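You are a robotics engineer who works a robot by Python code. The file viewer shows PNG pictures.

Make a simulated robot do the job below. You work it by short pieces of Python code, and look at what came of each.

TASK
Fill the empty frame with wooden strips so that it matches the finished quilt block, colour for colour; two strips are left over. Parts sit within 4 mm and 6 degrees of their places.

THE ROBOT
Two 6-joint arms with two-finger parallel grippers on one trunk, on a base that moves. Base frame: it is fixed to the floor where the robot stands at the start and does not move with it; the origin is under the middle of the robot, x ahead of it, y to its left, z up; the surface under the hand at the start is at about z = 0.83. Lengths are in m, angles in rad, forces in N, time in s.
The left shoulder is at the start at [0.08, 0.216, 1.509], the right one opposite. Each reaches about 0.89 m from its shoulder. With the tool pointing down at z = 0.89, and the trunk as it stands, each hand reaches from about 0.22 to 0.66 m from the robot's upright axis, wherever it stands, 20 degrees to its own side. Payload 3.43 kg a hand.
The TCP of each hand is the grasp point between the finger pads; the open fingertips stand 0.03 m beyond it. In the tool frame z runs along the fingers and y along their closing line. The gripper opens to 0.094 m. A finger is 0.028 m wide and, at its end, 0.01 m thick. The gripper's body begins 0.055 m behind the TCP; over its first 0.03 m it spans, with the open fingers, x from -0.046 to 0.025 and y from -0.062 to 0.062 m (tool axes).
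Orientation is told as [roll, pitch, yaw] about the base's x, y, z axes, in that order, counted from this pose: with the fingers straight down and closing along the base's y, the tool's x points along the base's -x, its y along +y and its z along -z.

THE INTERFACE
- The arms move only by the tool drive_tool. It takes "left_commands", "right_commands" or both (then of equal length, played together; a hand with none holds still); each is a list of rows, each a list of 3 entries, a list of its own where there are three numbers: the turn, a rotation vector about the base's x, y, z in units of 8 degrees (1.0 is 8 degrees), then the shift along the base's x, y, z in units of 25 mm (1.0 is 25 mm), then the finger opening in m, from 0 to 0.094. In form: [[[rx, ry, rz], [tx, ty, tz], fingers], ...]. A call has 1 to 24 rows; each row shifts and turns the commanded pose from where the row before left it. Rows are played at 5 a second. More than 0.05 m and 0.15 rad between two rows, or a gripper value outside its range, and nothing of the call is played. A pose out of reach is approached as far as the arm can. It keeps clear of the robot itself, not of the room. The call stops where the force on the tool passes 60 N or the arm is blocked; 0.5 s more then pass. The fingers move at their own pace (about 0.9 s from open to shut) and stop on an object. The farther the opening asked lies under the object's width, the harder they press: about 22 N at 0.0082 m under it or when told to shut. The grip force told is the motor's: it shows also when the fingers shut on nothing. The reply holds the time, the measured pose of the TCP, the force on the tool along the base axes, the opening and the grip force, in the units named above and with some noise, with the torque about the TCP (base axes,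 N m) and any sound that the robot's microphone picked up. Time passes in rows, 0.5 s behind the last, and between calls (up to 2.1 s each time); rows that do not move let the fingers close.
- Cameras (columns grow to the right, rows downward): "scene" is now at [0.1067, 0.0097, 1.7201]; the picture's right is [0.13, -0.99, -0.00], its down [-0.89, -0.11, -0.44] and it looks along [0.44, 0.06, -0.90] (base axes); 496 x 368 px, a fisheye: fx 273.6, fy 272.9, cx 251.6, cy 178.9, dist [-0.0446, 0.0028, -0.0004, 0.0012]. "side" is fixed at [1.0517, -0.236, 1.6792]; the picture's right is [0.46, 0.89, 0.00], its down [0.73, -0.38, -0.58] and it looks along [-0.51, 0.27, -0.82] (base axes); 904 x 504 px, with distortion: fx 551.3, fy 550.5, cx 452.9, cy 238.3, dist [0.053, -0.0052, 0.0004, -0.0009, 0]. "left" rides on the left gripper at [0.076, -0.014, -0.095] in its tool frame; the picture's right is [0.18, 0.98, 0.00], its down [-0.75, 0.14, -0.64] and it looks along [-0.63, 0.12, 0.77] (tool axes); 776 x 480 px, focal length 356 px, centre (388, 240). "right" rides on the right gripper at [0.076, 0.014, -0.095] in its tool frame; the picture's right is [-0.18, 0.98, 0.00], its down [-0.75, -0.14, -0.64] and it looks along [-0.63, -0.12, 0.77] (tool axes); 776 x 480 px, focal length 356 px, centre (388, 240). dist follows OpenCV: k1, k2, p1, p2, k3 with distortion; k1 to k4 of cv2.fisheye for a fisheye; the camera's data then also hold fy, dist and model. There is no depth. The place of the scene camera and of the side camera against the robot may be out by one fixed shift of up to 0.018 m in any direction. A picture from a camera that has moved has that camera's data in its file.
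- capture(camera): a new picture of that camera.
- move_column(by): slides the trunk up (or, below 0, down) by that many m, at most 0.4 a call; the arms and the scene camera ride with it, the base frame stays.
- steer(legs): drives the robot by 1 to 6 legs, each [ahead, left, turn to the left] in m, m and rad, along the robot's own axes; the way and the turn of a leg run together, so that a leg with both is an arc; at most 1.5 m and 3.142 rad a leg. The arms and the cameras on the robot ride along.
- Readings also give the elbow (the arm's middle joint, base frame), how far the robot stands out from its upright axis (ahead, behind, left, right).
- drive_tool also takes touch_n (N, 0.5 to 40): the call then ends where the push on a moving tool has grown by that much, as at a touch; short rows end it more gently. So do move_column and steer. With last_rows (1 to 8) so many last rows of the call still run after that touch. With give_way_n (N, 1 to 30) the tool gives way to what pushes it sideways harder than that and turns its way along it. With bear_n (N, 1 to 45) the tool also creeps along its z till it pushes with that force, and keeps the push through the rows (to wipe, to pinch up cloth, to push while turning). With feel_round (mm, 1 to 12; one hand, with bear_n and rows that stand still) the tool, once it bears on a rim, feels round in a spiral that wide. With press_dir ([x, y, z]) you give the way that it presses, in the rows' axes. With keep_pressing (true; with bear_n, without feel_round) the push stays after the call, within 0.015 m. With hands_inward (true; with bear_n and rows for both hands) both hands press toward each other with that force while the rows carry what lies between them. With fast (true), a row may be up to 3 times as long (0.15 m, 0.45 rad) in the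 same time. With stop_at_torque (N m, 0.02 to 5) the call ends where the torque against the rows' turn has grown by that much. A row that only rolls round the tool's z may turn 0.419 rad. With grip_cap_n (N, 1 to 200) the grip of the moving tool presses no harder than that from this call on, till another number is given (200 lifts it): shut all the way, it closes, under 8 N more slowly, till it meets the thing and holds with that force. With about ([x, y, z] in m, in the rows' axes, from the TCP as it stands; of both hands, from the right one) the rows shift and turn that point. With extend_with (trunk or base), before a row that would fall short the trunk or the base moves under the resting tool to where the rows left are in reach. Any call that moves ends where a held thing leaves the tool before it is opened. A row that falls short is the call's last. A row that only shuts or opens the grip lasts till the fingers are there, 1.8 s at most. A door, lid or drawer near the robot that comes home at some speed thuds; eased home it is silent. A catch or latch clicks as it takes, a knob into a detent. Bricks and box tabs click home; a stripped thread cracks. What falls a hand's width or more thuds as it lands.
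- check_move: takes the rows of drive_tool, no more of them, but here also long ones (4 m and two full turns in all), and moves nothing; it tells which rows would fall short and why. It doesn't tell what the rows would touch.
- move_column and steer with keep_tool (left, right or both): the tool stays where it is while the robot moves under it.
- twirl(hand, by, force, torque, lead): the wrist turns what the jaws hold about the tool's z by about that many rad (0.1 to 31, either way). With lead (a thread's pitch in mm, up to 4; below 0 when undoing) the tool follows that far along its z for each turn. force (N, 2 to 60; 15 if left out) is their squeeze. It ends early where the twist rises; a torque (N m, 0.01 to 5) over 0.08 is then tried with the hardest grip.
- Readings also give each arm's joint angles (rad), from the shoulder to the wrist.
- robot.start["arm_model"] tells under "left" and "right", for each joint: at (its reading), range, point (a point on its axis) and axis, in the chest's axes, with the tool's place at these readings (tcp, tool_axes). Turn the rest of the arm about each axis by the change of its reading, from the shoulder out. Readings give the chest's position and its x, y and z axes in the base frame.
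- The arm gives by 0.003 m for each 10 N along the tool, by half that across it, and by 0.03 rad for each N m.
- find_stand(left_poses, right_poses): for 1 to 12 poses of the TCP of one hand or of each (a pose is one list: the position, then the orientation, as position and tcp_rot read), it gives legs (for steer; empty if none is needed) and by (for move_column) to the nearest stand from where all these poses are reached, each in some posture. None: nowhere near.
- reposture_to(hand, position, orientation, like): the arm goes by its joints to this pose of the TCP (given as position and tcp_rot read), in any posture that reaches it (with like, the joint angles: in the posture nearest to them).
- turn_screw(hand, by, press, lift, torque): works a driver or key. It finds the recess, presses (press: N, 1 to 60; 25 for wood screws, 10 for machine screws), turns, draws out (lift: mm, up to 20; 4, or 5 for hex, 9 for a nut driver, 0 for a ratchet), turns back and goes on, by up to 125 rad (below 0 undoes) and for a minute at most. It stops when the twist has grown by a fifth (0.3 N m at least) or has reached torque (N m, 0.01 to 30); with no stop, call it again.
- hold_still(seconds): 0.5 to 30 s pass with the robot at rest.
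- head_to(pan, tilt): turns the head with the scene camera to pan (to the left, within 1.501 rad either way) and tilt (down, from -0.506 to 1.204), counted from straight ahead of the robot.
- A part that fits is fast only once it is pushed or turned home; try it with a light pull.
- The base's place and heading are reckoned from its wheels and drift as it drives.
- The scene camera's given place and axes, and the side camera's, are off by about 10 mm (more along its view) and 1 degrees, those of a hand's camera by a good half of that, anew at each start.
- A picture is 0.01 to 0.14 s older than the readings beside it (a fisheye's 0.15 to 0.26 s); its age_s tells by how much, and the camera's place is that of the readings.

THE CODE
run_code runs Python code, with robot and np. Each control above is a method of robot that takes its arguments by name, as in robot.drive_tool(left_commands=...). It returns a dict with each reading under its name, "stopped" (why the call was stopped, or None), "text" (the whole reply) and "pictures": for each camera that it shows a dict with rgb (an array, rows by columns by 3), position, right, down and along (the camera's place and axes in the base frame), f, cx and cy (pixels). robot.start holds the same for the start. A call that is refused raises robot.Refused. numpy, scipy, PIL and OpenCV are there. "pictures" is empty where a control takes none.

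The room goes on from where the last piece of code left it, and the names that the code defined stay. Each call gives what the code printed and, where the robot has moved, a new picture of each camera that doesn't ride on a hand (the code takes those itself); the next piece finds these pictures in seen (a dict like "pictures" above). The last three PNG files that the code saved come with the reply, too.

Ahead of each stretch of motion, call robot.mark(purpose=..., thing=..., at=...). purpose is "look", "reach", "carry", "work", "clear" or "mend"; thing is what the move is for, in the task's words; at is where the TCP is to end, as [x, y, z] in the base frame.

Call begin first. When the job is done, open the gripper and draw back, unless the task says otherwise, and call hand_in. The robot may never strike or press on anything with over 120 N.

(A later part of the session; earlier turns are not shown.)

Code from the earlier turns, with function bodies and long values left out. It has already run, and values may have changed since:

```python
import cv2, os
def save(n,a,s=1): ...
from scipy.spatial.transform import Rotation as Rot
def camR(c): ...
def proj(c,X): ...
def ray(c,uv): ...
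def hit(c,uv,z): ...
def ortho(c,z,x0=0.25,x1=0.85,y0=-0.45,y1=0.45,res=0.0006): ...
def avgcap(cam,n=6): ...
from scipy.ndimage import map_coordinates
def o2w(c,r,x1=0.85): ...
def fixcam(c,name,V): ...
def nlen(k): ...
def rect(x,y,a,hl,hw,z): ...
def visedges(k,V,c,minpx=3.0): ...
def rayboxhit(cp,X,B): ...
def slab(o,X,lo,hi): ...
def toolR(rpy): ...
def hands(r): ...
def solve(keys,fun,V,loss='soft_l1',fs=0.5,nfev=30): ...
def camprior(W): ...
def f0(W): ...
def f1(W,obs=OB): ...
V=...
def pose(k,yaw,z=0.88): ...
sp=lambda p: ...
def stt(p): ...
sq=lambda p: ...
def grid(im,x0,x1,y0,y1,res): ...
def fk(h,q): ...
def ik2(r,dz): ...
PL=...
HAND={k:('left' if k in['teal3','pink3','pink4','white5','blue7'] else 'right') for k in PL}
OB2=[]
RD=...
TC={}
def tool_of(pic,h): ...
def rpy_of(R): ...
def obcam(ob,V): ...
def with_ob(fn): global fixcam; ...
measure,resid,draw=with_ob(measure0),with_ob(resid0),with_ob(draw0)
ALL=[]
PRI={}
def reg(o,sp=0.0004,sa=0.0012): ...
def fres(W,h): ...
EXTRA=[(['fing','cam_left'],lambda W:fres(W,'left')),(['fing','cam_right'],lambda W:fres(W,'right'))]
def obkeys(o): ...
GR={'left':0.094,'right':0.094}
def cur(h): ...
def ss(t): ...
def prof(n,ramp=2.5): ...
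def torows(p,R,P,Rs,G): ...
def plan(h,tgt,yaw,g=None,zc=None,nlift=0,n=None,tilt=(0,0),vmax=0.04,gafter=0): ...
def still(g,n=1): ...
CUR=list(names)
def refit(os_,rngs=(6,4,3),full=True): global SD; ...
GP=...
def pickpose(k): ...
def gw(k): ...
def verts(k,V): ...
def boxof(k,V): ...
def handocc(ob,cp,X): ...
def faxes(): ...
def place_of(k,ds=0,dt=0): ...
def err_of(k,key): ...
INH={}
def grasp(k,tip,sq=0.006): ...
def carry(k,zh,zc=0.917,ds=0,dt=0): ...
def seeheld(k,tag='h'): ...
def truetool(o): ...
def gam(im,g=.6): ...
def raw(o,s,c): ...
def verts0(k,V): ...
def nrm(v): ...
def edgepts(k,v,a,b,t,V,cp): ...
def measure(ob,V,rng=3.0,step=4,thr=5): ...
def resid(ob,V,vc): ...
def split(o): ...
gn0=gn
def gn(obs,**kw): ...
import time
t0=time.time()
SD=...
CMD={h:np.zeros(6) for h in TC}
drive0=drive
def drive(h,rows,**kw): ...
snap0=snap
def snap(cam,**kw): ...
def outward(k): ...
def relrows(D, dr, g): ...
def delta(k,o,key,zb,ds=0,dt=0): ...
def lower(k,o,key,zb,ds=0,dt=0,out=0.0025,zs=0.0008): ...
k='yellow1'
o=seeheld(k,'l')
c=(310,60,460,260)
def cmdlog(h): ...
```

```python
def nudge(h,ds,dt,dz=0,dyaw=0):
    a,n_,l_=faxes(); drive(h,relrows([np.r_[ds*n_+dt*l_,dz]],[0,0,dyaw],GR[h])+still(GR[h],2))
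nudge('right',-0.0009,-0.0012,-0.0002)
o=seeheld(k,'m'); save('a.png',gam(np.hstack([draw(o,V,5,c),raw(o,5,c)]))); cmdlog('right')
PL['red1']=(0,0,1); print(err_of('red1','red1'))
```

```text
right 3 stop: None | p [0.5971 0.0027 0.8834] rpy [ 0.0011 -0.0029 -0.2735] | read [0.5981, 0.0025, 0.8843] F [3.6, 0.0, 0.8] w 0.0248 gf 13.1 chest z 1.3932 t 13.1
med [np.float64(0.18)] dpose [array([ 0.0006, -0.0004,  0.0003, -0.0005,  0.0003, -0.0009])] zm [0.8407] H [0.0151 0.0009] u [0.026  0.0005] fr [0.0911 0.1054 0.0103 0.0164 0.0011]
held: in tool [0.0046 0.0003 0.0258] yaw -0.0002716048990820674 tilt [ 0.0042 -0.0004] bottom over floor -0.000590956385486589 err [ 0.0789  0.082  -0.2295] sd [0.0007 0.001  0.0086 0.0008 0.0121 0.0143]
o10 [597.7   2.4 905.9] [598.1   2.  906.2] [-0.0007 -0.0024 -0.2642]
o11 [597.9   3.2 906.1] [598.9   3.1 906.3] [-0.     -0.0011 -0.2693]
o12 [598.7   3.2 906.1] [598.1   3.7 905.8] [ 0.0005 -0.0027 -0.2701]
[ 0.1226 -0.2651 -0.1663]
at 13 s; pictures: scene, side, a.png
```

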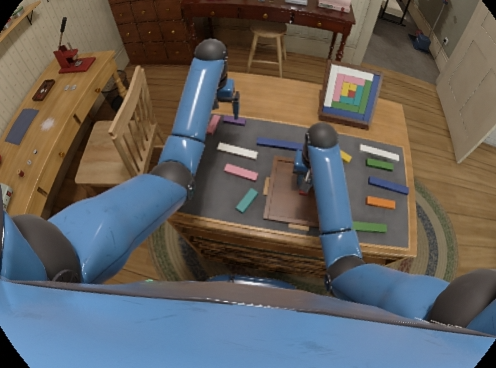

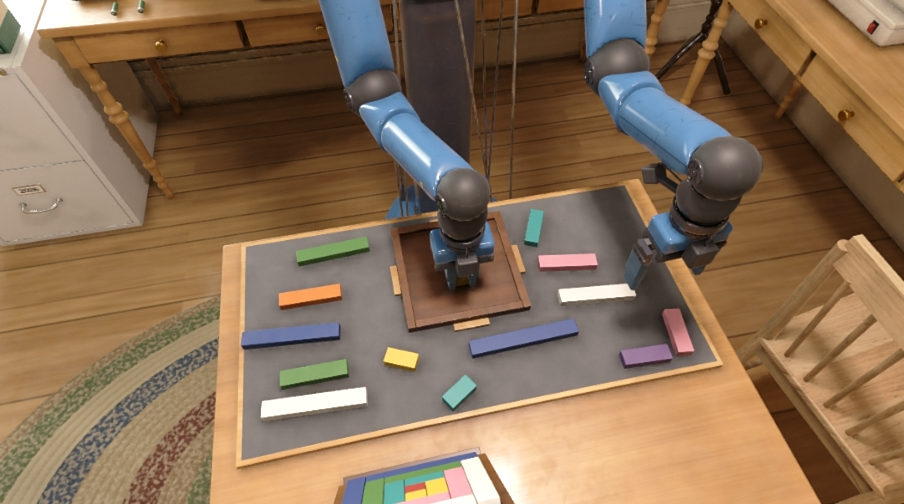

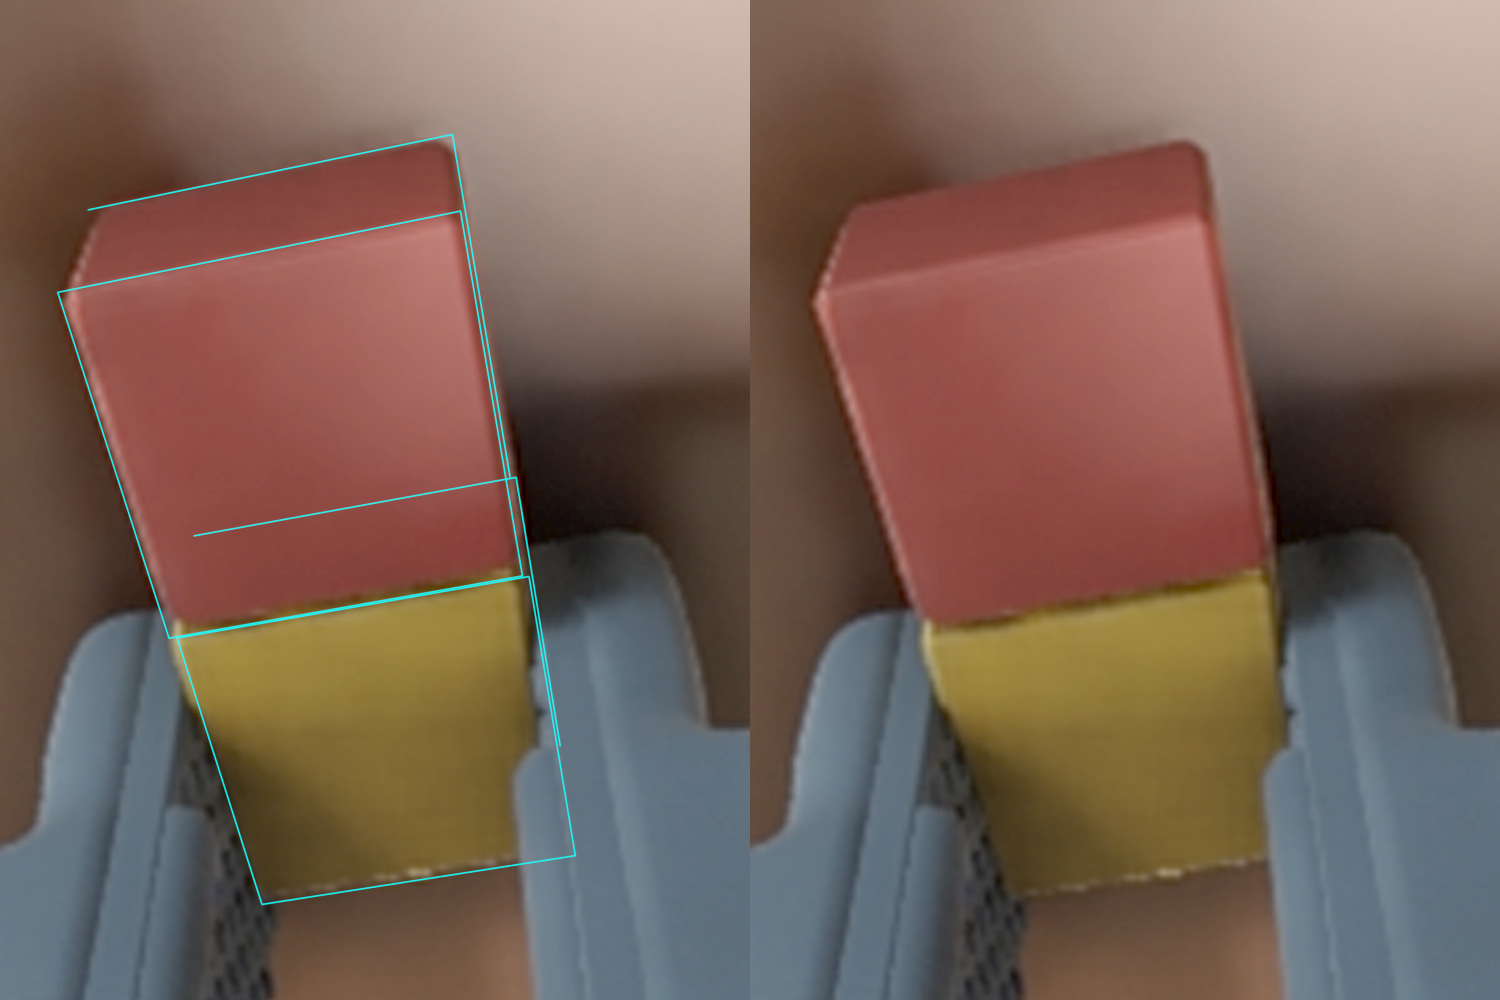

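```python
for x in ALL:
    if 'id' in x and PRI[x['id']][1][0]<.001: PRI[x['id']]=(np.zeros(6),np.array([.0006]*3+[.0015]*3))
reg.__defaults__=(0.0006,0.0015)
o['contact']=True
OB2[2]['cmd']=np.zeros(6)
def cmdpose(h):
    L=[x for x in ALL if x['cam']==h and 'cmd' in x and not x.get('contact')][-4:]
    p=np.mean([truetool(x)[0]-x['cmd'][:3] for x in L],0)+CMD[h][:3]
    R=Rot.from_matrix([CR[h]@x['cr'].T@truetool(x)[1] for x in L]).mean().as_matrix()
    return p,R
CR={h:Rot.from_rotvec(CMD[h][3:]).as_matrix() for h in TC}
for x in ALL:
    if 'cmd' in x: x['cr']=Rot.from_rotvec(x['cmd'][3:]).as_matrix()
def book(h,rows):
    CMD[h]=CMD[h]+np.r_[np.sum([x[1] for x in rows],0)*.025,np.sum([x[0] for x in rows],0)*np.radians(8)]; GR[h]=rows[-1][2]
    for x in rows: CR[h]=Rot.from_rotvec(np.array(x[0])*np.radians(8)).as_matrix()@CR[h]
def drive(h,rows,**kw):
    r=drive0(h,rows,**kw); book(h,rows)
    ex=[l for l in r['text'].split('\n') if 'sound' in l or 'heard' in l or 'short' in l]
    if ex: print(ex)
    if r['stopped']: raise RuntimeError(r['text'])
    return r
snap1=snap
def snap(cam,**kw):
    o=snap1(cam,**kw)
    if cam in TC: o['cr']=CR[cam].copy()
    return o
src_plan=plan
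def plan(h,*a,**kw):
    global cur
    c0=cur; cur=cmdpose
    try: return src_plan(h,*a,**kw)
    finally: cur=c0
def gw(k): return (nlen(k) if GP[k][0] else 1)*0.026-0.001
def setplaced(k,key):
    V[k+'_p']=V[key][:3].copy(); PRI[k+'_p']=(V[key][:3].copy(),np.array([.003,.003,.03])); CUR.append(k+'_p')
def release(k,key,extra=0.008,up=0.022):
    h=HAND[k]; p,R=cmdpose(h); g=gw(k)+extra
    robot.mark(purpose='clear',thing=k[:-1]+' strip',at=[float(p[0]),float(p[1]),float(p[2]+up)])
    drive(h,still(g)+relrows([[0,0,up*.2],[0,0,up*.65],[0,0,up]],[0,0,0],g)); setplaced(k,key)
    o=snap(h); refit([o],(4,3,2.5)); print('placed',k,err_of(k,k+'_p')); return o
def reach(k,zh=0.90,extra=0.014,zc=0.915):
    h=HAND[k]; xy,a=pickpose(k)
    robot.mark(purpose='reach',thing=k[:-1]+' strip',at=[*map(float,xy),0.875 if GP[k][0] else 0.88])
    drive(h,plan(h,[*xy,zh],a,g=min(0.094,gw(k)+extra),zc=zc))
    o=snap(h); refit([o]); print('pick shift',pickpose(k)[0]-xy,pickpose(k)[1]-a,'tool err',truetool(o)[0]-[*xy,zh],rpy_of(truetool(o)[1])-[0,0,a]); return o
o1=release('yellow1','yellow1_m'); save('a.png',draw(o1,V,2))
o=reach('yellow2'); save('b.png',draw(o,V,2)); cmdlog('right')
```

```text
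right 4 stop: None | p [0.5966 0.0022 0.9055] rpy [-0.0014 -0.0018 -0.2741] | read [0.5971, 0.0027, 0.9047] F [0.1, -0.1, 0.1] w 0.033 gf 0.0 chest z 1.3931 t 14.8
med [np.float64(0.2)] dpose [array([ 0.0005, -0.    ,  0.0004,  0.0009, -0.0007,  0.0001])] zm [0.8406] H [0.0152 0.0009] u [0.0261 0.0004] fr [0.0912 0.1055 0.0101 0.0163 0.0012]
placed yellow1 [-0.6804 -0.5419 -0.1474]
right 7 stop: None | p [ 0.6844 -0.1514  0.9006] rpy [-0.0001  0.0051 -0.6975] | read [0.6838, -0.1508, 0.8993] F [-0.3, 0.8, 0.1] w 0.0648 gf 0.0 chest z 1.3932 t 17.5
med [np.float64(0.17)] dpose [array([-0.0003,  0.0004, -0.0005,  0.0011, -0.0018, -0.0002])] zm [0.8406] H [0.0151 0.0008] u [0.0261 0.0006] fr [0.0912 0.1055 0.0101 0.0163 0.0012]
pick shift [ 0.0002 -0.0002] -0.003941451031238552 tool err [-0.0003  0.0018  0.0001] [0.0019 0.0045 0.0013]
o10 [597.5   2.4 905.9] [598.1   2.  906.2] [-0.0012 -0.0027 -0.2643]
o11 [597.7   3.1 906.1] [598.9   3.1 906.3] [-0.0005 -0.0011 -0.2693]
o12 [598.6   3.1 906.1] [598.1   3.7 905.8] [-0.0001 -0.0022 -0.2704]
o13 [598.3   3.1 906.3] [597.6   3.1 905.8] [-0.0006 -0.0018 -0.27  ]
o14 [597.5   4.7 906.1] [597.7   4.2 906.6] [ 0.0019  0.0045 -0.2665]
at 17 s; pictures: scene, side, a.png, b.png
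```

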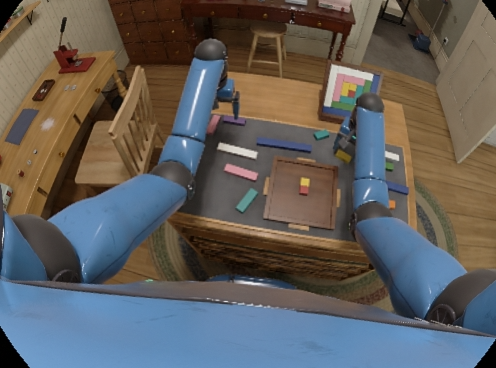

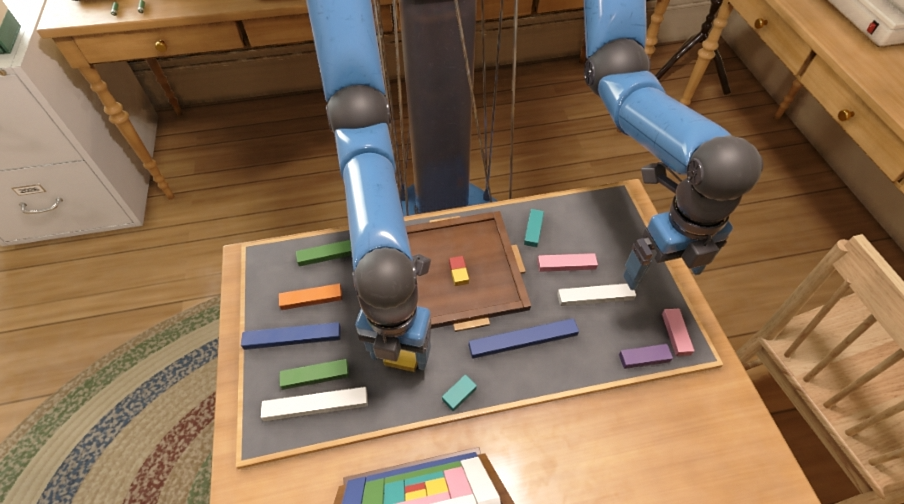

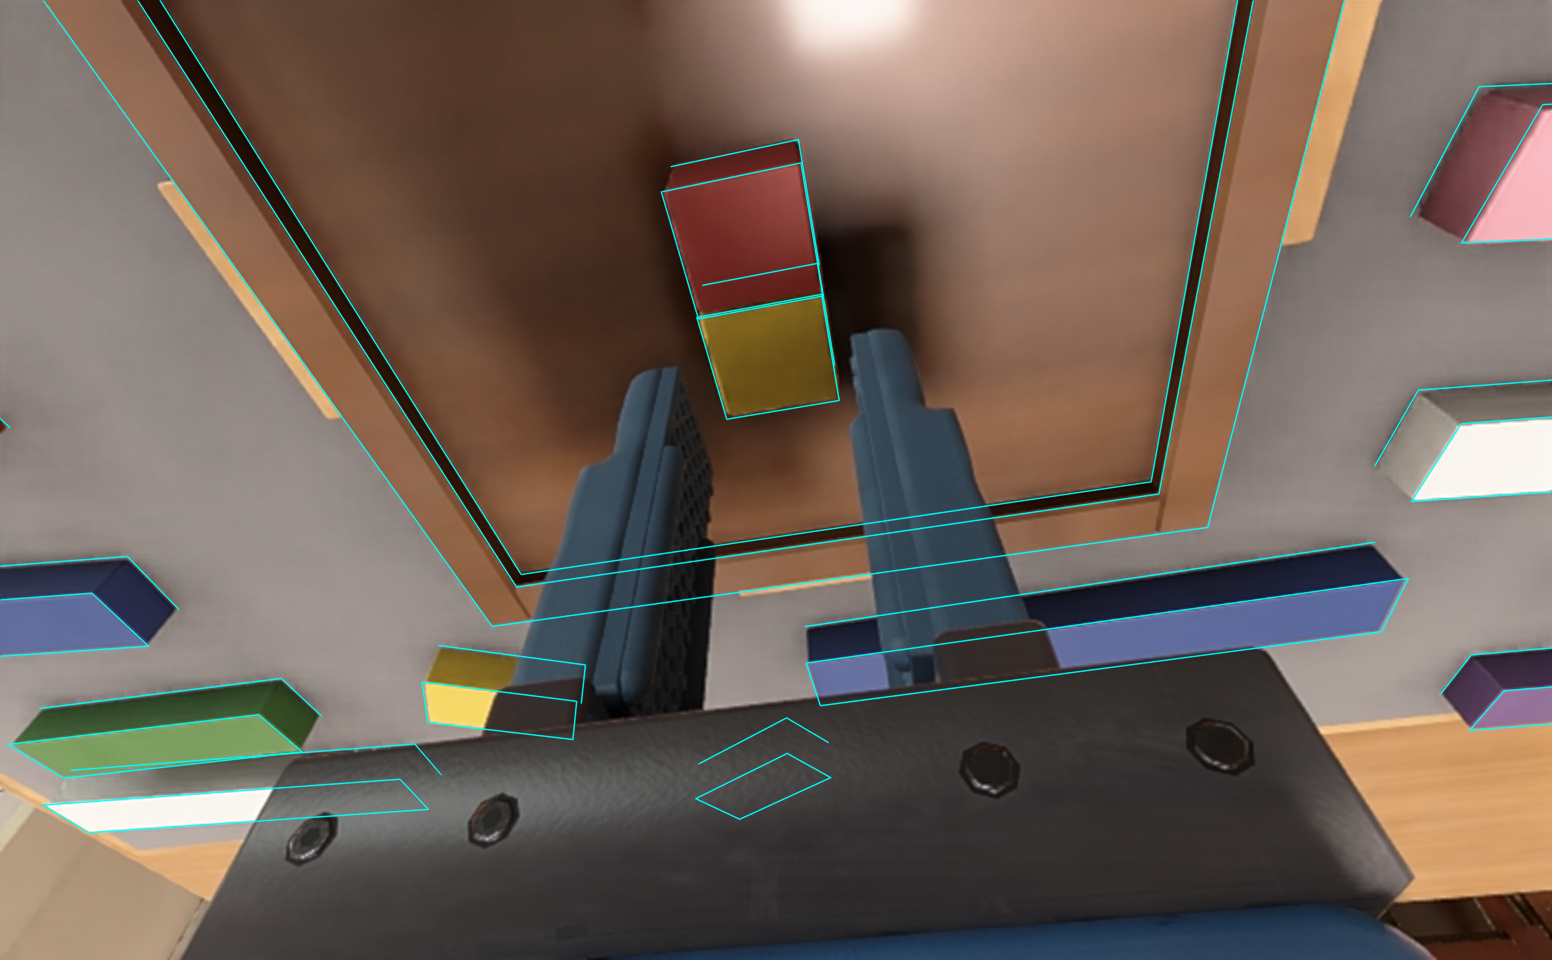

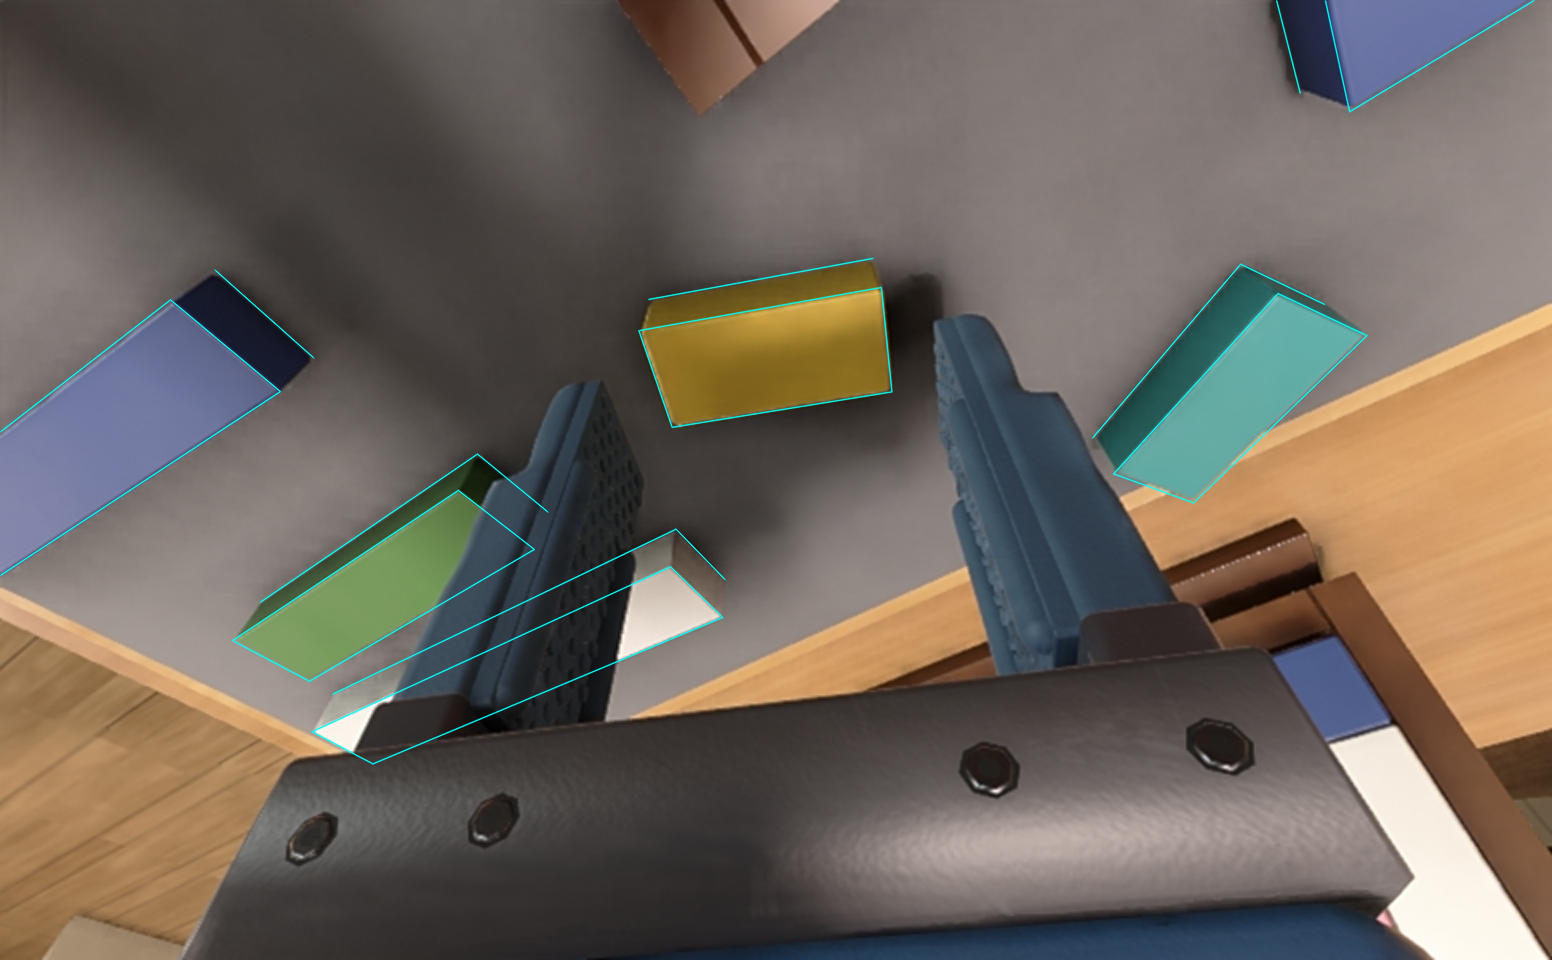

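```python
def inview(c,X):
    uv=proj(c,X); Hh,Ww=c['rgb'].shape[:2]
    return ((X-c['position'])@c['along']>0.02)&(uv[:,0]>0)&(uv[:,0]<Ww)&(uv[:,1]>0)&(uv[:,1]<Hh)
TT=np.linspace(0,1,41)
def visedges(k,V,c,minpx=3.0):
    v=verts(k,V); E=[]; cp=c['position']
    for off,sg in ([(0,1),(8,-1)] if k.startswith('frame') else [(0,1)]):
        ctr=v[off:off+4].mean(0)
        for i in range(4):
            a,b=off+i,off+(i+1)%4; m=(v[a]+v[b])/2; n=sg*(m-ctr); X=v[a]+TT[:,None]*(v[b]-v[a]); ok=inview(c,X)
            if ok.sum()<3: continue
            x=X[ok].mean(0); q=proj(c,np.array([x,x+1e-3*(v[b]-v[a]),x+v[a+4]-v[a]])); t=nrm(q[1]-q[0]); dd=q[2]-q[0]; wpx=abs(t[0]*dd[1]-t[1]*dd[0]); tr=(TT[ok][0],TT[ok][-1])
            if n@(cp-m)<=0: E.append((a,b,99,tr))
            elif wpx>minpx: E+=[(a,b,min(wpx,98),tr),(a+4,b+4,min(wpx,98),tr)]
    return E
def measure(ob,V,rng=3.0,step=4,thr=5):
    c=obcam(ob,V); im=ob.setdefault('im',cv2.GaussianBlur(ob['pic']['rgb'].astype(np.float32),(0,0),0.6)); Hh,Ww=im.shape[:2]; M=[]; cp=c['position']
    BX={k:boxof(k,V) for k in ob['objs'] if not k.startswith('frame')}
    a_,n_,l_=faxes(); ai,ao,zf,zt,ch=V['fr']
    WB=[(*(V['frame'][:2]+d*(ai+ao)/2),a_+r_,ao,(ao-ai)/2,V['zm'][0],V['zm'][0]+zt) for d,r_ in [(n_,np.pi/2),(-n_,np.pi/2),(l_,0),(-l_,0)]]
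    for k in ob['objs']:
        if k in ob.get('skip',[]): continue
        v=verts(k,V); fr=k.startswith('frame')
        for a,b,wpx,(t0,t1) in visedges(k,V,c):
            if fr and (a//4) in ob.get('fskip',[]): continue
            L=np.linalg.norm(np.diff(proj(c,v[a]+np.array([[t0],[t1]])*(v[b]-v[a])),axis=0)); n=int(min(max(L/step,2),24)); e=min(max(3.0/L*(t1-t0),0.0025/np.linalg.norm(v[b]-v[a])),0.35*(t1-t0))
            t=np.linspace(t0+e,t1-e,n); X=edgepts(k,v,a,b,t,V,cp); uv=proj(c,X); tg=proj(c,X+1e-3*(v[b]-v[a]))-uv; tg/=np.linalg.norm(tg,axis=1,keepdims=True); nr=tg[:,::-1]*[1,-1]
            ok=(uv[:,0]>6)&(uv[:,0]<Ww-7)&(uv[:,1]>6)&(uv[:,1]<Hh-7)
            if not ok.any(): continue
            ok&=~handocc(ob,cp,X)
            if fr and 4<=a<8: ok&=(abs(t-.5)>0.18)
            for k2,B in BX.items():
                if k2!=k:
                    if fr or a>=4: B=B[:3]+(B[3]+.001,B[4]+.001)+B[5:]
                    ok&=~rayboxhit(cp,X+([0,0,.0008] if a<4 else 0),B)
            if not fr:
                for B in WB: ok&=~rayboxhit(cp,X,B)
            if not ok.any(): continue
            t,uv,nr,tg=t[ok],uv[ok],nr[ok],tg[ok]
            r=min(rng,max(wpx*0.45,1.2)) if rng<4 else rng
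            s=np.arange(-r-.5,r+.51,0.25); pr=0
            for q in (-1,0,1):
                pts=uv[:,None]+s[None,:,None]*nr[:,None]+q*tg[:,None]
                pr=pr+np.stack([map_coordinates(im[...,ch],[pts[...,1],pts[...,0]],order=1,mode='nearest') for ch in range(3)],-1)/3
            g=np.linalg.norm(pr[:,4:]-pr[:,:-4],axis=-1); s2=s[2:-2]; j=g.argmax(1); gm=g.max(1)
            good=(gm>thr)&(j>0)&(j<len(s2)-1)
            w=np.clip(g-0.7*gm[:,None],0,None)*(abs(s2[None]-s2[j][:,None])<1.3); d=(w*s2).sum(1)/(w.sum(1)+1e-9)
            wt=0.4 if (a<4 and wpx<99) else 1.
            if good.any(): M.append((k,a,b,t[good],(uv+d[:,None]*nr)[good],nr[good]*wt))
    ob['M']=M; return M
def draw(ob,V,s=2,crop=None,bottoms=False):
    c=obcam(ob,V); im=cv2.resize(ob['pic']['rgb'],None,fx=s,fy=s,interpolation=cv2.INTER_CUBIC)
    for k in ob['objs']:
        v=verts(k,V)
        for a,b,_,tr in visedges(k,V,c,0):
            if a>=4 and (k.endswith('_p') or k=='red1'): continue
            p=(proj(c,edgepts(k,v,a,b,np.linspace(*tr,6),V,c['position']))+.5)*s-.5
            cv2.polylines(im,[(p*16).round().astype(np.int32)],False,(0,255,255),1,cv2.LINE_AA,4)
    if crop: im=im[int(crop[1]*s):int(crop[3]*s),int(crop[0]*s):int(crop[2]*s)]
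    return im
for oo in ALL: measure(oo,V,rng=2.5)
SD=gn(ALL,iters=3)
def grasp(k,tip,sq=0.006):
    h=HAND[k]; xy,a=pickpose(k); z=V['zm'][0]+0.03+tip
    drive(h,plan(h,[*xy,z],a,n=3)+still(GR[h])+still(gw(k)-sq))
    # the strip still lies on the mat: measure it and the hand together
    CUR.remove(k); key=k+'_g'; V[key]=np.r_[V[k],V['zm'][0]+V['H'][0]/2,0,0]; PRI[key]=(V[key].copy(),np.array([.001,.001,.01,.0002,.002,.002]))
    o=snap(h); o['objs'].append(key); refit([o],(5,3,2.5)); p,R=truetool(o)
    INH[k]=(R.T@(V[key][[0,1,3]]-p),V[key][2]-rpy_of(R)[2],R.T@Rot.from_euler('z',V[key][2]).as_matrix()); print('in hand',INH[k][:2],'moved',V[key][:3]-V[k],'tool err',p-[*xy,z],rpy_of(R)-[0,0,a]); 
    o['skip']=[key]; measure(o,V,rng=2.5)
    assert abs(RD[h+'_grip_width']-gw(k))<0.003
    return o
def seeheld(k,tag='h',loose=1):
    h=HAND[k]; key=k+'_'+tag; o=snap(h); o['objs'].append(key); o['skip']=[key]
    def put():
        p,R=truetool(o); c=p+R@INH[k][0]; e=Rot.from_matrix(R@INH[k][2]).as_euler('xyz'); V[key]=np.array([c[0],c[1],e[2],c[3-1],e[0],e[1]])
    put(); refit([o],(5,3,2.5)); put(); v0=V[key].copy()
    fl=lambda:(V[key][3]-V['H'][0]/2-V['zm'][0]-V['fr'][2])*1e3
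    print('held, as gripped: err',err_of(k,key),'over floor %.2f'%fl(),'tilt',V[key][4:])
    PRI[key]=(v0,np.array([.001,.001,.01,.0003,.01,.01])*loose); o['skip']=[]
    for rng in (4,2.5,2.5): measure(o,V,rng=rng); gn([o],free=[key],extra=False)
    print('held, as seen:    err',err_of(k,key),'over floor %.2f'%fl(),'tilt',V[key][4:])
    o['skip']=[key]; measure(o,V,rng=2.5); return o
k='yellow2'; og=grasp(k,0.004); save('a.png',draw(og,V,2))
carry(k,0.907,dt=0.002); o=seeheld(k); save('b.png',draw(o,V,2)); cmdlog('right'); print(V['cam_right'],SD['cam_right'])
```

```text
right 5 stop: None | p [ 0.6828 -0.1512  0.8747] rpy [ 0.0037  0.0031 -0.7038] | read [0.6837, -0.1509, 0.875] F [0.4, 0.1, -0.3] w 0.0508 gf 12.8 chest z 1.3932 t 19.9
med [np.float64(0.17)] dpose [array([ 0.0019,  0.0001,  0.0001, -0.0003, -0.0009, -0.0018])] zm [0.8404] H [0.015  0.0006] u [0.0261 0.0008] fr [0.0914 0.1052 0.0097 0.0165 0.0018]
in hand (array([ 0.003 , -0.0013,  0.0266]), np.float64(1.5694126756371878)) moved [ 0.0003 -0.0001 -0.0023] tool err [-0.      0.0015  0.0002] [ 0.0041  0.0023 -0.0015]
right 19 stop: None | p [0.5875 0.0384 0.9076] rpy [ 0.0005 -0.0017  1.3012] | read [0.5879, 0.0395, 0.9072] F [-0.5, 0.4, -0.7] w 0.0508 gf 13.3 chest z 1.3932 t 24.1
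med [np.float64(0.25)] dpose [array([ 0.0011, -0.0004,  0.0012,  0.0009,  0.0054,  0.0014])] zm [0.8415] H [0.015  0.0005] u [0.0261 0.0008] fr [0.0912 0.1052 0.0098 0.0164 0.0016]
held, as gripped: err [0.846  3.0215 0.0545] over floor 23.27 tilt [-0.0034 -0.0018]
held, as seen:    err [0.8528 2.5357 0.135 ] over floor 23.66 tilt [ 0.0105 -0.0013]
o10 [597.4   2.3 905.6] [598.1   2.  906.2] [-0.0019 -0.0026 -0.2645]
o11 [597.6   3.1 905.8] [598.9   3.1 906.3] [-0.0015 -0.001  -0.2691]
o12 [598.4   3.1 905.9] [598.1   3.7 905.8] [-0.0006 -0.0018 -0.2703]
o13 [597.9   3.1 906.1] [597.6   3.1 905.8] [-0.0012 -0.0025 -0.2694]
o14 [597.2   4.5 906. ] [597.7   4.2 906.6] [-0.0001  0.0052 -0.2684]
o15 [597.7   4.6 906.2] [595.9   4.9 906.1] [ 0.0037  0.0028 -0.2693]
o16 [596.6   4.2 907.9] [596.2   4.5 906.8] [ 0.0059 -0.0011 -0.2661]
[-0.0002 -0.0046 -0.002  -0.0035 -0.0003 -0.0098] [0.0002 0.0004 0.0006 0.0007 0.0009 0.001 ]
at 24 s; pictures: scene, side, a.png, b.png
```

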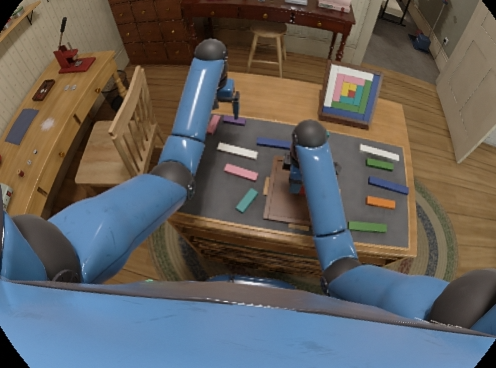

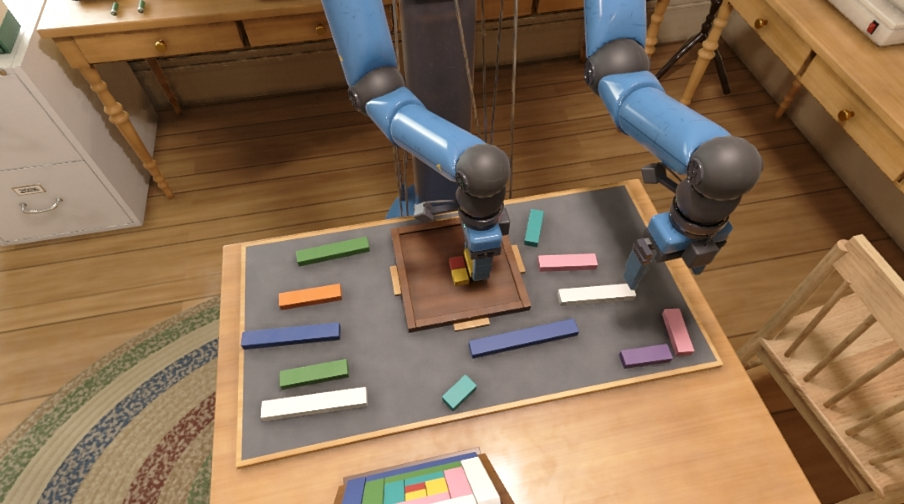

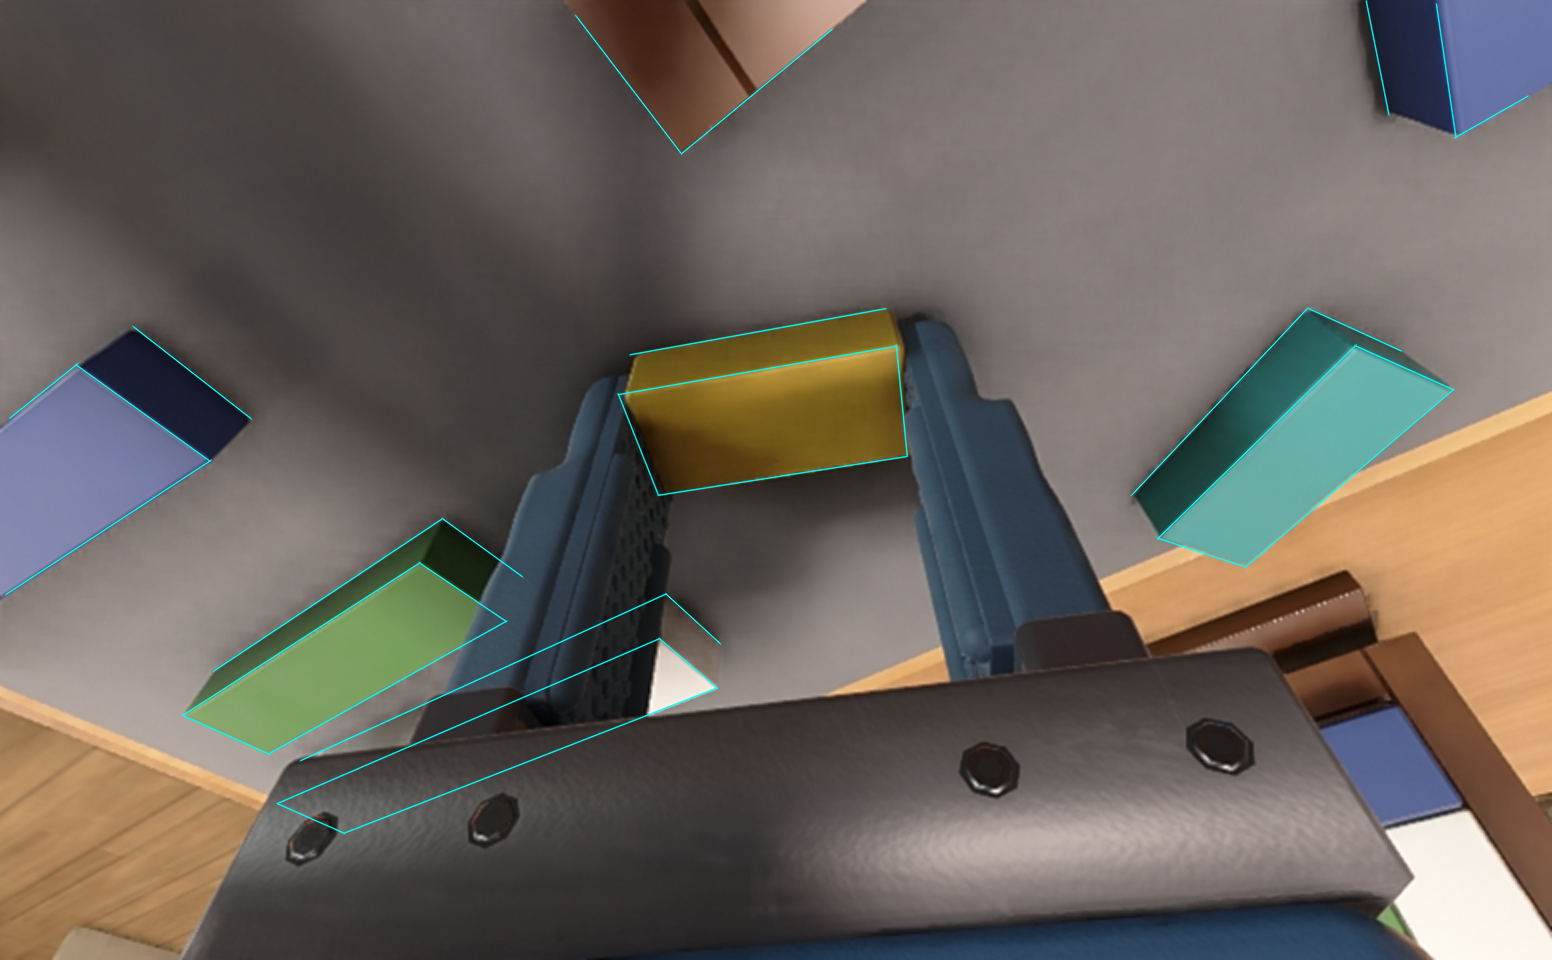

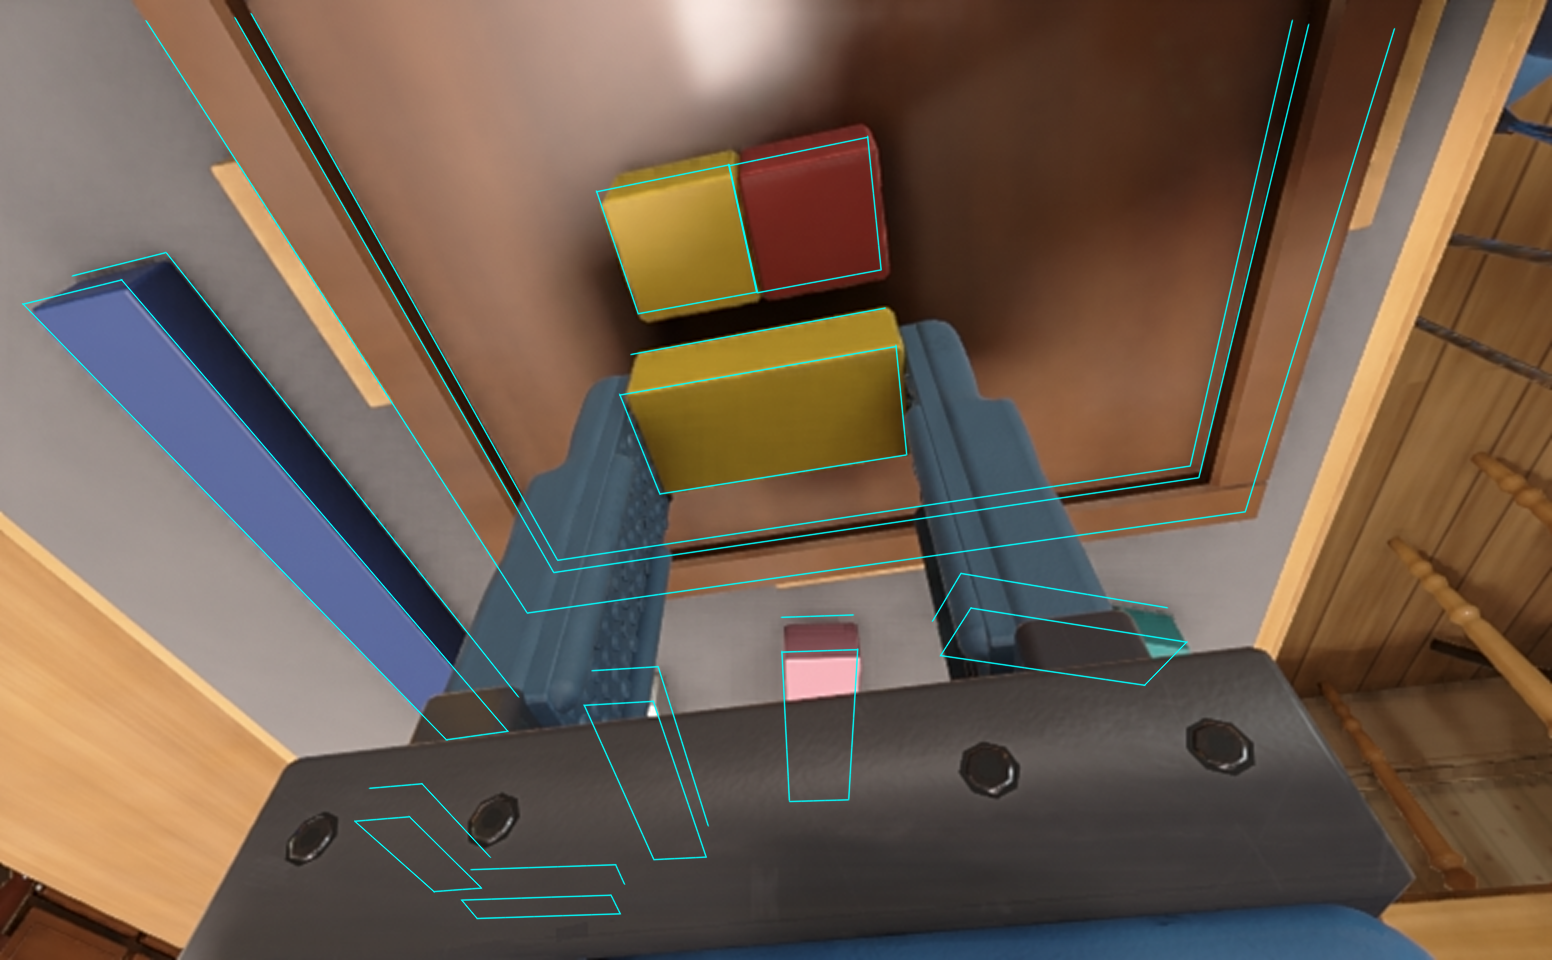

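```python
def coarse(ob,span=0.004):
    V[ob['id']]=np.zeros(6); c=obcam(ob,V); cp=c['position']; XS=[];DS=[]
    BX={k:boxof(k,V) for k in ob['objs'] if not k.startswith('frame')}
    for k in ob['objs']:
        if k in ob.get('skip',[]) or len(V[k])==6: continue
        v=verts(k,V)
        for a,b,wpx,(t0,t1) in visedges(k,V,c):
            L=np.linalg.norm(np.diff(proj(c,v[a]+np.array([[t0],[t1]])*(v[b]-v[a])),axis=0)); t=np.linspace(t0,t1,int(min(max(L/5,2),24))+2)[1:-1]
            X=edgepts(k,v,a,b,t,V,cp); ok=~handocc(ob,cp,X)
            for k2,B in BX.items():
                if k2!=k: ok&=~rayboxhit(cp,X+[0,0,.0008],B)
            XS.append(X[ok]); DS.append(np.tile(nrm(v[b]-v[a]),(ok.sum(),1)))
    X=np.vstack(XS);D=np.vstack(DS); uv=proj(c,X); tg=proj(c,X+1e-4*D)-uv; tg/=np.linalg.norm(tg,axis=1,keepdims=True); nr=tg[:,::-1]*[1,-1]
    im=cv2.GaussianBlur(ob['pic']['rgb'].astype(np.float32),(0,0),1.0); best=(-1,)
    for dx in np.arange(-span,span+1e-6,.0004):
        for dy in np.arange(-span,span+1e-6,.0004):
            for dz in (-.001,0,.001):
                q=proj(c,X-[dx,dy,dz]); f=lambda p:cv2.remap(im,p[None,:,0].astype(np.float32),p[None,:,1].astype(np.float32),cv2.INTER_LINEAR,borderMode=cv2.BORDER_REPLICATE)[0]
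                s=np.sqrt(np.linalg.norm(f(q+nr*.8)-f(q-nr*.8),axis=1)).mean()
                if s>best[0]: best=(s,dx,dy,dz)
    V[ob['id']][:3]=best[1:]
def refit(os_,rngs=None):
    global SD
    for o in os_:
        if 'id' in o:
            coarse(o); pr=PRI[o['id']]; PRI[o['id']]=(pr[0],pr[1]*4)
            fre=[o['id']]+[k for k in o['objs'] if len(V[k])==6 or k in o.get('fresh',[])]
            for rng in (4,3,2.5): measure(o,V,rng=rng); gn([o],free=fre,extra=False)
            PRI[o['id']]=pr
        measure(o,V,rng=2.5)
    SD=gn(ALL,iters=3)
    print('med',[np.median(abs(resid(o,V,{}))).round(2) for o in os_],'dpose',[V[o['id']] for o in os_ if 'id' in o],'zm',V['zm'],'H',V['H'],'u',V['u'],'fr',V['fr'])
def fitheld(k,o,key,loose=1):
    o['skip']=[key]
    def put():
        p,R=truetool(o); c=p+R@(INH[k][0]*[1,0,1]); e=Rot.from_matrix(R@INH[k][2]).as_euler('xyz'); V[key]=np.array([c[0],c[1],e[2],c[2],e[0],e[1]])
    put(); refit([o])
    if k in OG:
        p,R=truetool(OG[k]); kg=k+'_g'; INH[k]=(R.T@(V[kg][[0,1,3]]-p),V[kg][2]-rpy_of(R)[2],R.T@Rot.from_euler('z',V[kg][2]).as_matrix())
    put(); v0=V[key].copy()
    fl=lambda:(V[key][3]-V['H'][0]/2-V['zm'][0]-V['fr'][2])*1e3
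    print('held, as gripped: err',err_of(k,key),'over floor %.2f'%fl(),'tilt',V[key][4:])
    PRI[key]=(v0,np.array([.001,.001,.01,.0003,.01,.01])*loose); o['skip']=[]
    for rng in (4,2.5,2.5): measure(o,V,rng=rng); gn([o],free=[key],extra=False)
    print('held, as seen:    err',err_of(k,key),'over floor %.2f'%fl(),'tilt',V[key][4:])
    o['skip']=[key]; measure(o,V,rng=2.5); return o
def seeheld(k,tag='h',loose=1):
    key=k+'_'+tag; o=snap(HAND[k]); o['objs'].append(key); return fitheld(k,o,key,loose)
OG={}
def addgrasp(k,o):
    key=k+'_g'; OG[k]=o; PRI.pop(key,None)
    def f(W):
        global V
        V0=V; V=W
        try: p,R=truetool(o)
        finally: V=V0
        g=W[key]; return np.r_[(g[3]-W['zm'][0]-W['H'][0]/2)/.0001,g[4:]/.001,(g[:2]-W[k][:2])@R[:2,0]/.0005,(g[2]-W[k][2])/.01,(g[[0,1,3]]-p)@R[:,1]/.0003]
    EXTRA.append(([key,k,'zm','H',o['id']],f))
def grasp(k,tip,sq=0.006):
    h=HAND[k]; xy,a=pickpose(k); z=V['zm'][0]+V['fing'][2]+tip
    drive(h,plan(h,[*xy,z],a,n=3)+still(GR[h])+still(gw(k)-sq))
    CUR.remove(k); key=k+'_g'; V[key]=np.r_[V[k],V['zm'][0]+V['H'][0]/2,0,0]
    o=snap(h); o['objs'].append(key); addgrasp(k,o); PRI[key]=(V[key].copy(),np.array([.002,.002,.02,.0005,.002,.002])); refit([o]); PRI.pop(key); p,R=truetool(o)
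    INH[k]=(R.T@(V[key][[0,1,3]]-p),V[key][2]-rpy_of(R)[2],R.T@Rot.from_euler('z',V[key][2]).as_matrix()); print('in hand',INH[k][:2],'moved',V[key][:3]-V[k],'tool err',p-[*xy,z],rpy_of(R)-[0,0,a])
    assert abs(RD[h+'_grip_width']-gw(k))<0.003
    return o
def cmdpose(h):
    x=[x for x in ALL if x['cam']==h and 'cmd' in x and not x.get('contact')][-1]; p,R=truetool(x)
    return p-x['cmd'][:3]+CMD[h][:3],CR[h]@x['cr'].T@R
o['M']=[]; SD=gn(ALL); og['skip']=[]; addgrasp(k,og); gn(ALL); measure(og,V,rng=2.5)
fitheld(k,o,'yellow2_h'); save('b.png',draw(o,V,2)); cmdlog('right'); print(V['cam_right'],SD['cam_right'],V['fing'],fres(V,'right'),err_of('red1','red1'),err_of('yellow1','yellow1_p'))
for x in ALL:
    if 'id' in x: print(x['cam'],V[x['id']])
```

```text
med [np.float64(0.15)] dpose [array([ 0.001 , -0.0008, -0.0008, -0.0005,  0.0007, -0.0013])] zm [0.8417] H [0.0152 0.0009] u [0.0261 0.0006] fr [0.0912 0.1052 0.0099 0.0165 0.0016]
held, as gripped: err [ 0.7297  1.5487 -0.1428] over floor 21.91 tilt [-0.0037  0.0033]
held, as seen:    err [0.7211 1.2785 0.0045] over floor 22.10 tilt [0.0122 0.0041]
o10 [597.5   2.4 905.8] [598.1   2.  906.2] [-0.0013 -0.0025 -0.2644]
o11 [597.7   3.2 906. ] [598.9   3.1 906.3] [-0.0009 -0.001  -0.2689]
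o12 [598.5   3.2 906. ] [598.1   3.7 905.8] [-0.0001 -0.0018 -0.2701]
o13 [598.1   3.2 906.3] [597.6   3.1 905.8] [-0.0007 -0.0019 -0.2693]
o14 [597.1   4.6 906.2] [597.7   4.2 906.6] [ 0.0005  0.0051 -0.2677]
o15 [597.6   4.7 906.4] [595.9   4.9 906.1] [ 0.0043  0.0026 -0.2685]
o16 [597.2   3.6 905.9] [596.2   4.5 906.8] [ 0.001  -0.0011 -0.2688]
[-0.     -0.0047 -0.0022 -0.0037  0.0005 -0.0092] [0.0002 0.0004 0.0006 0.0007 0.0009 0.001 ] [0.0135 0.0478 0.0297] [ 0.2147  0.9733  0.3703 -0.4749 -0.2297  0.5004 -0.5693 -0.9586] [ 0.2352 -0.2576 -0.0579] [-0.3331 -0.4982 -0.0214]
left [-0.0001 -0.0002 -0.     -0.0002 -0.0003 -0.0007]
right [ 0.0001  0.0002  0.0001 -0.0008 -0.0003  0.0005]
left [-0.0001 -0.0001 -0.0003  0.0013 -0.0007 -0.0011]
right [-0.0011  0.0006 -0.0004 -0.0012 -0.0017 -0.0015]
left [-0.0003 -0.0001 -0.0002 -0.0004  0.001   0.0001]
right [-0.0005  0.0004  0.001   0.001  -0.0015  0.0023]
right [ 0.0006 -0.0003  0.0002  0.0006  0.0002  0.001 ]
right [-0.0006  0.0006 -0.0004 -0.0014  0.0005  0.0003]
right [-0.0012  0.     -0.0003  0.0003  0.0005 -0.    ]
right [ 0.0006 -0.0004  0.0003 -0.0008  0.0014 -0.0009]
right [ 0.0005 -0.      0.0005  0.0006 -0.0004  0.0005]
right [-0.0005  0.0004 -0.0004  0.0005 -0.0004 -0.0014]
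right [ 0.0017 -0.0002  0.0002  0.0001 -0.0008 -0.0011]
right [ 0.001  -0.0008 -0.0008 -0.0005  0.0007 -0.0013]
at 24 s; pictures: b.png
```

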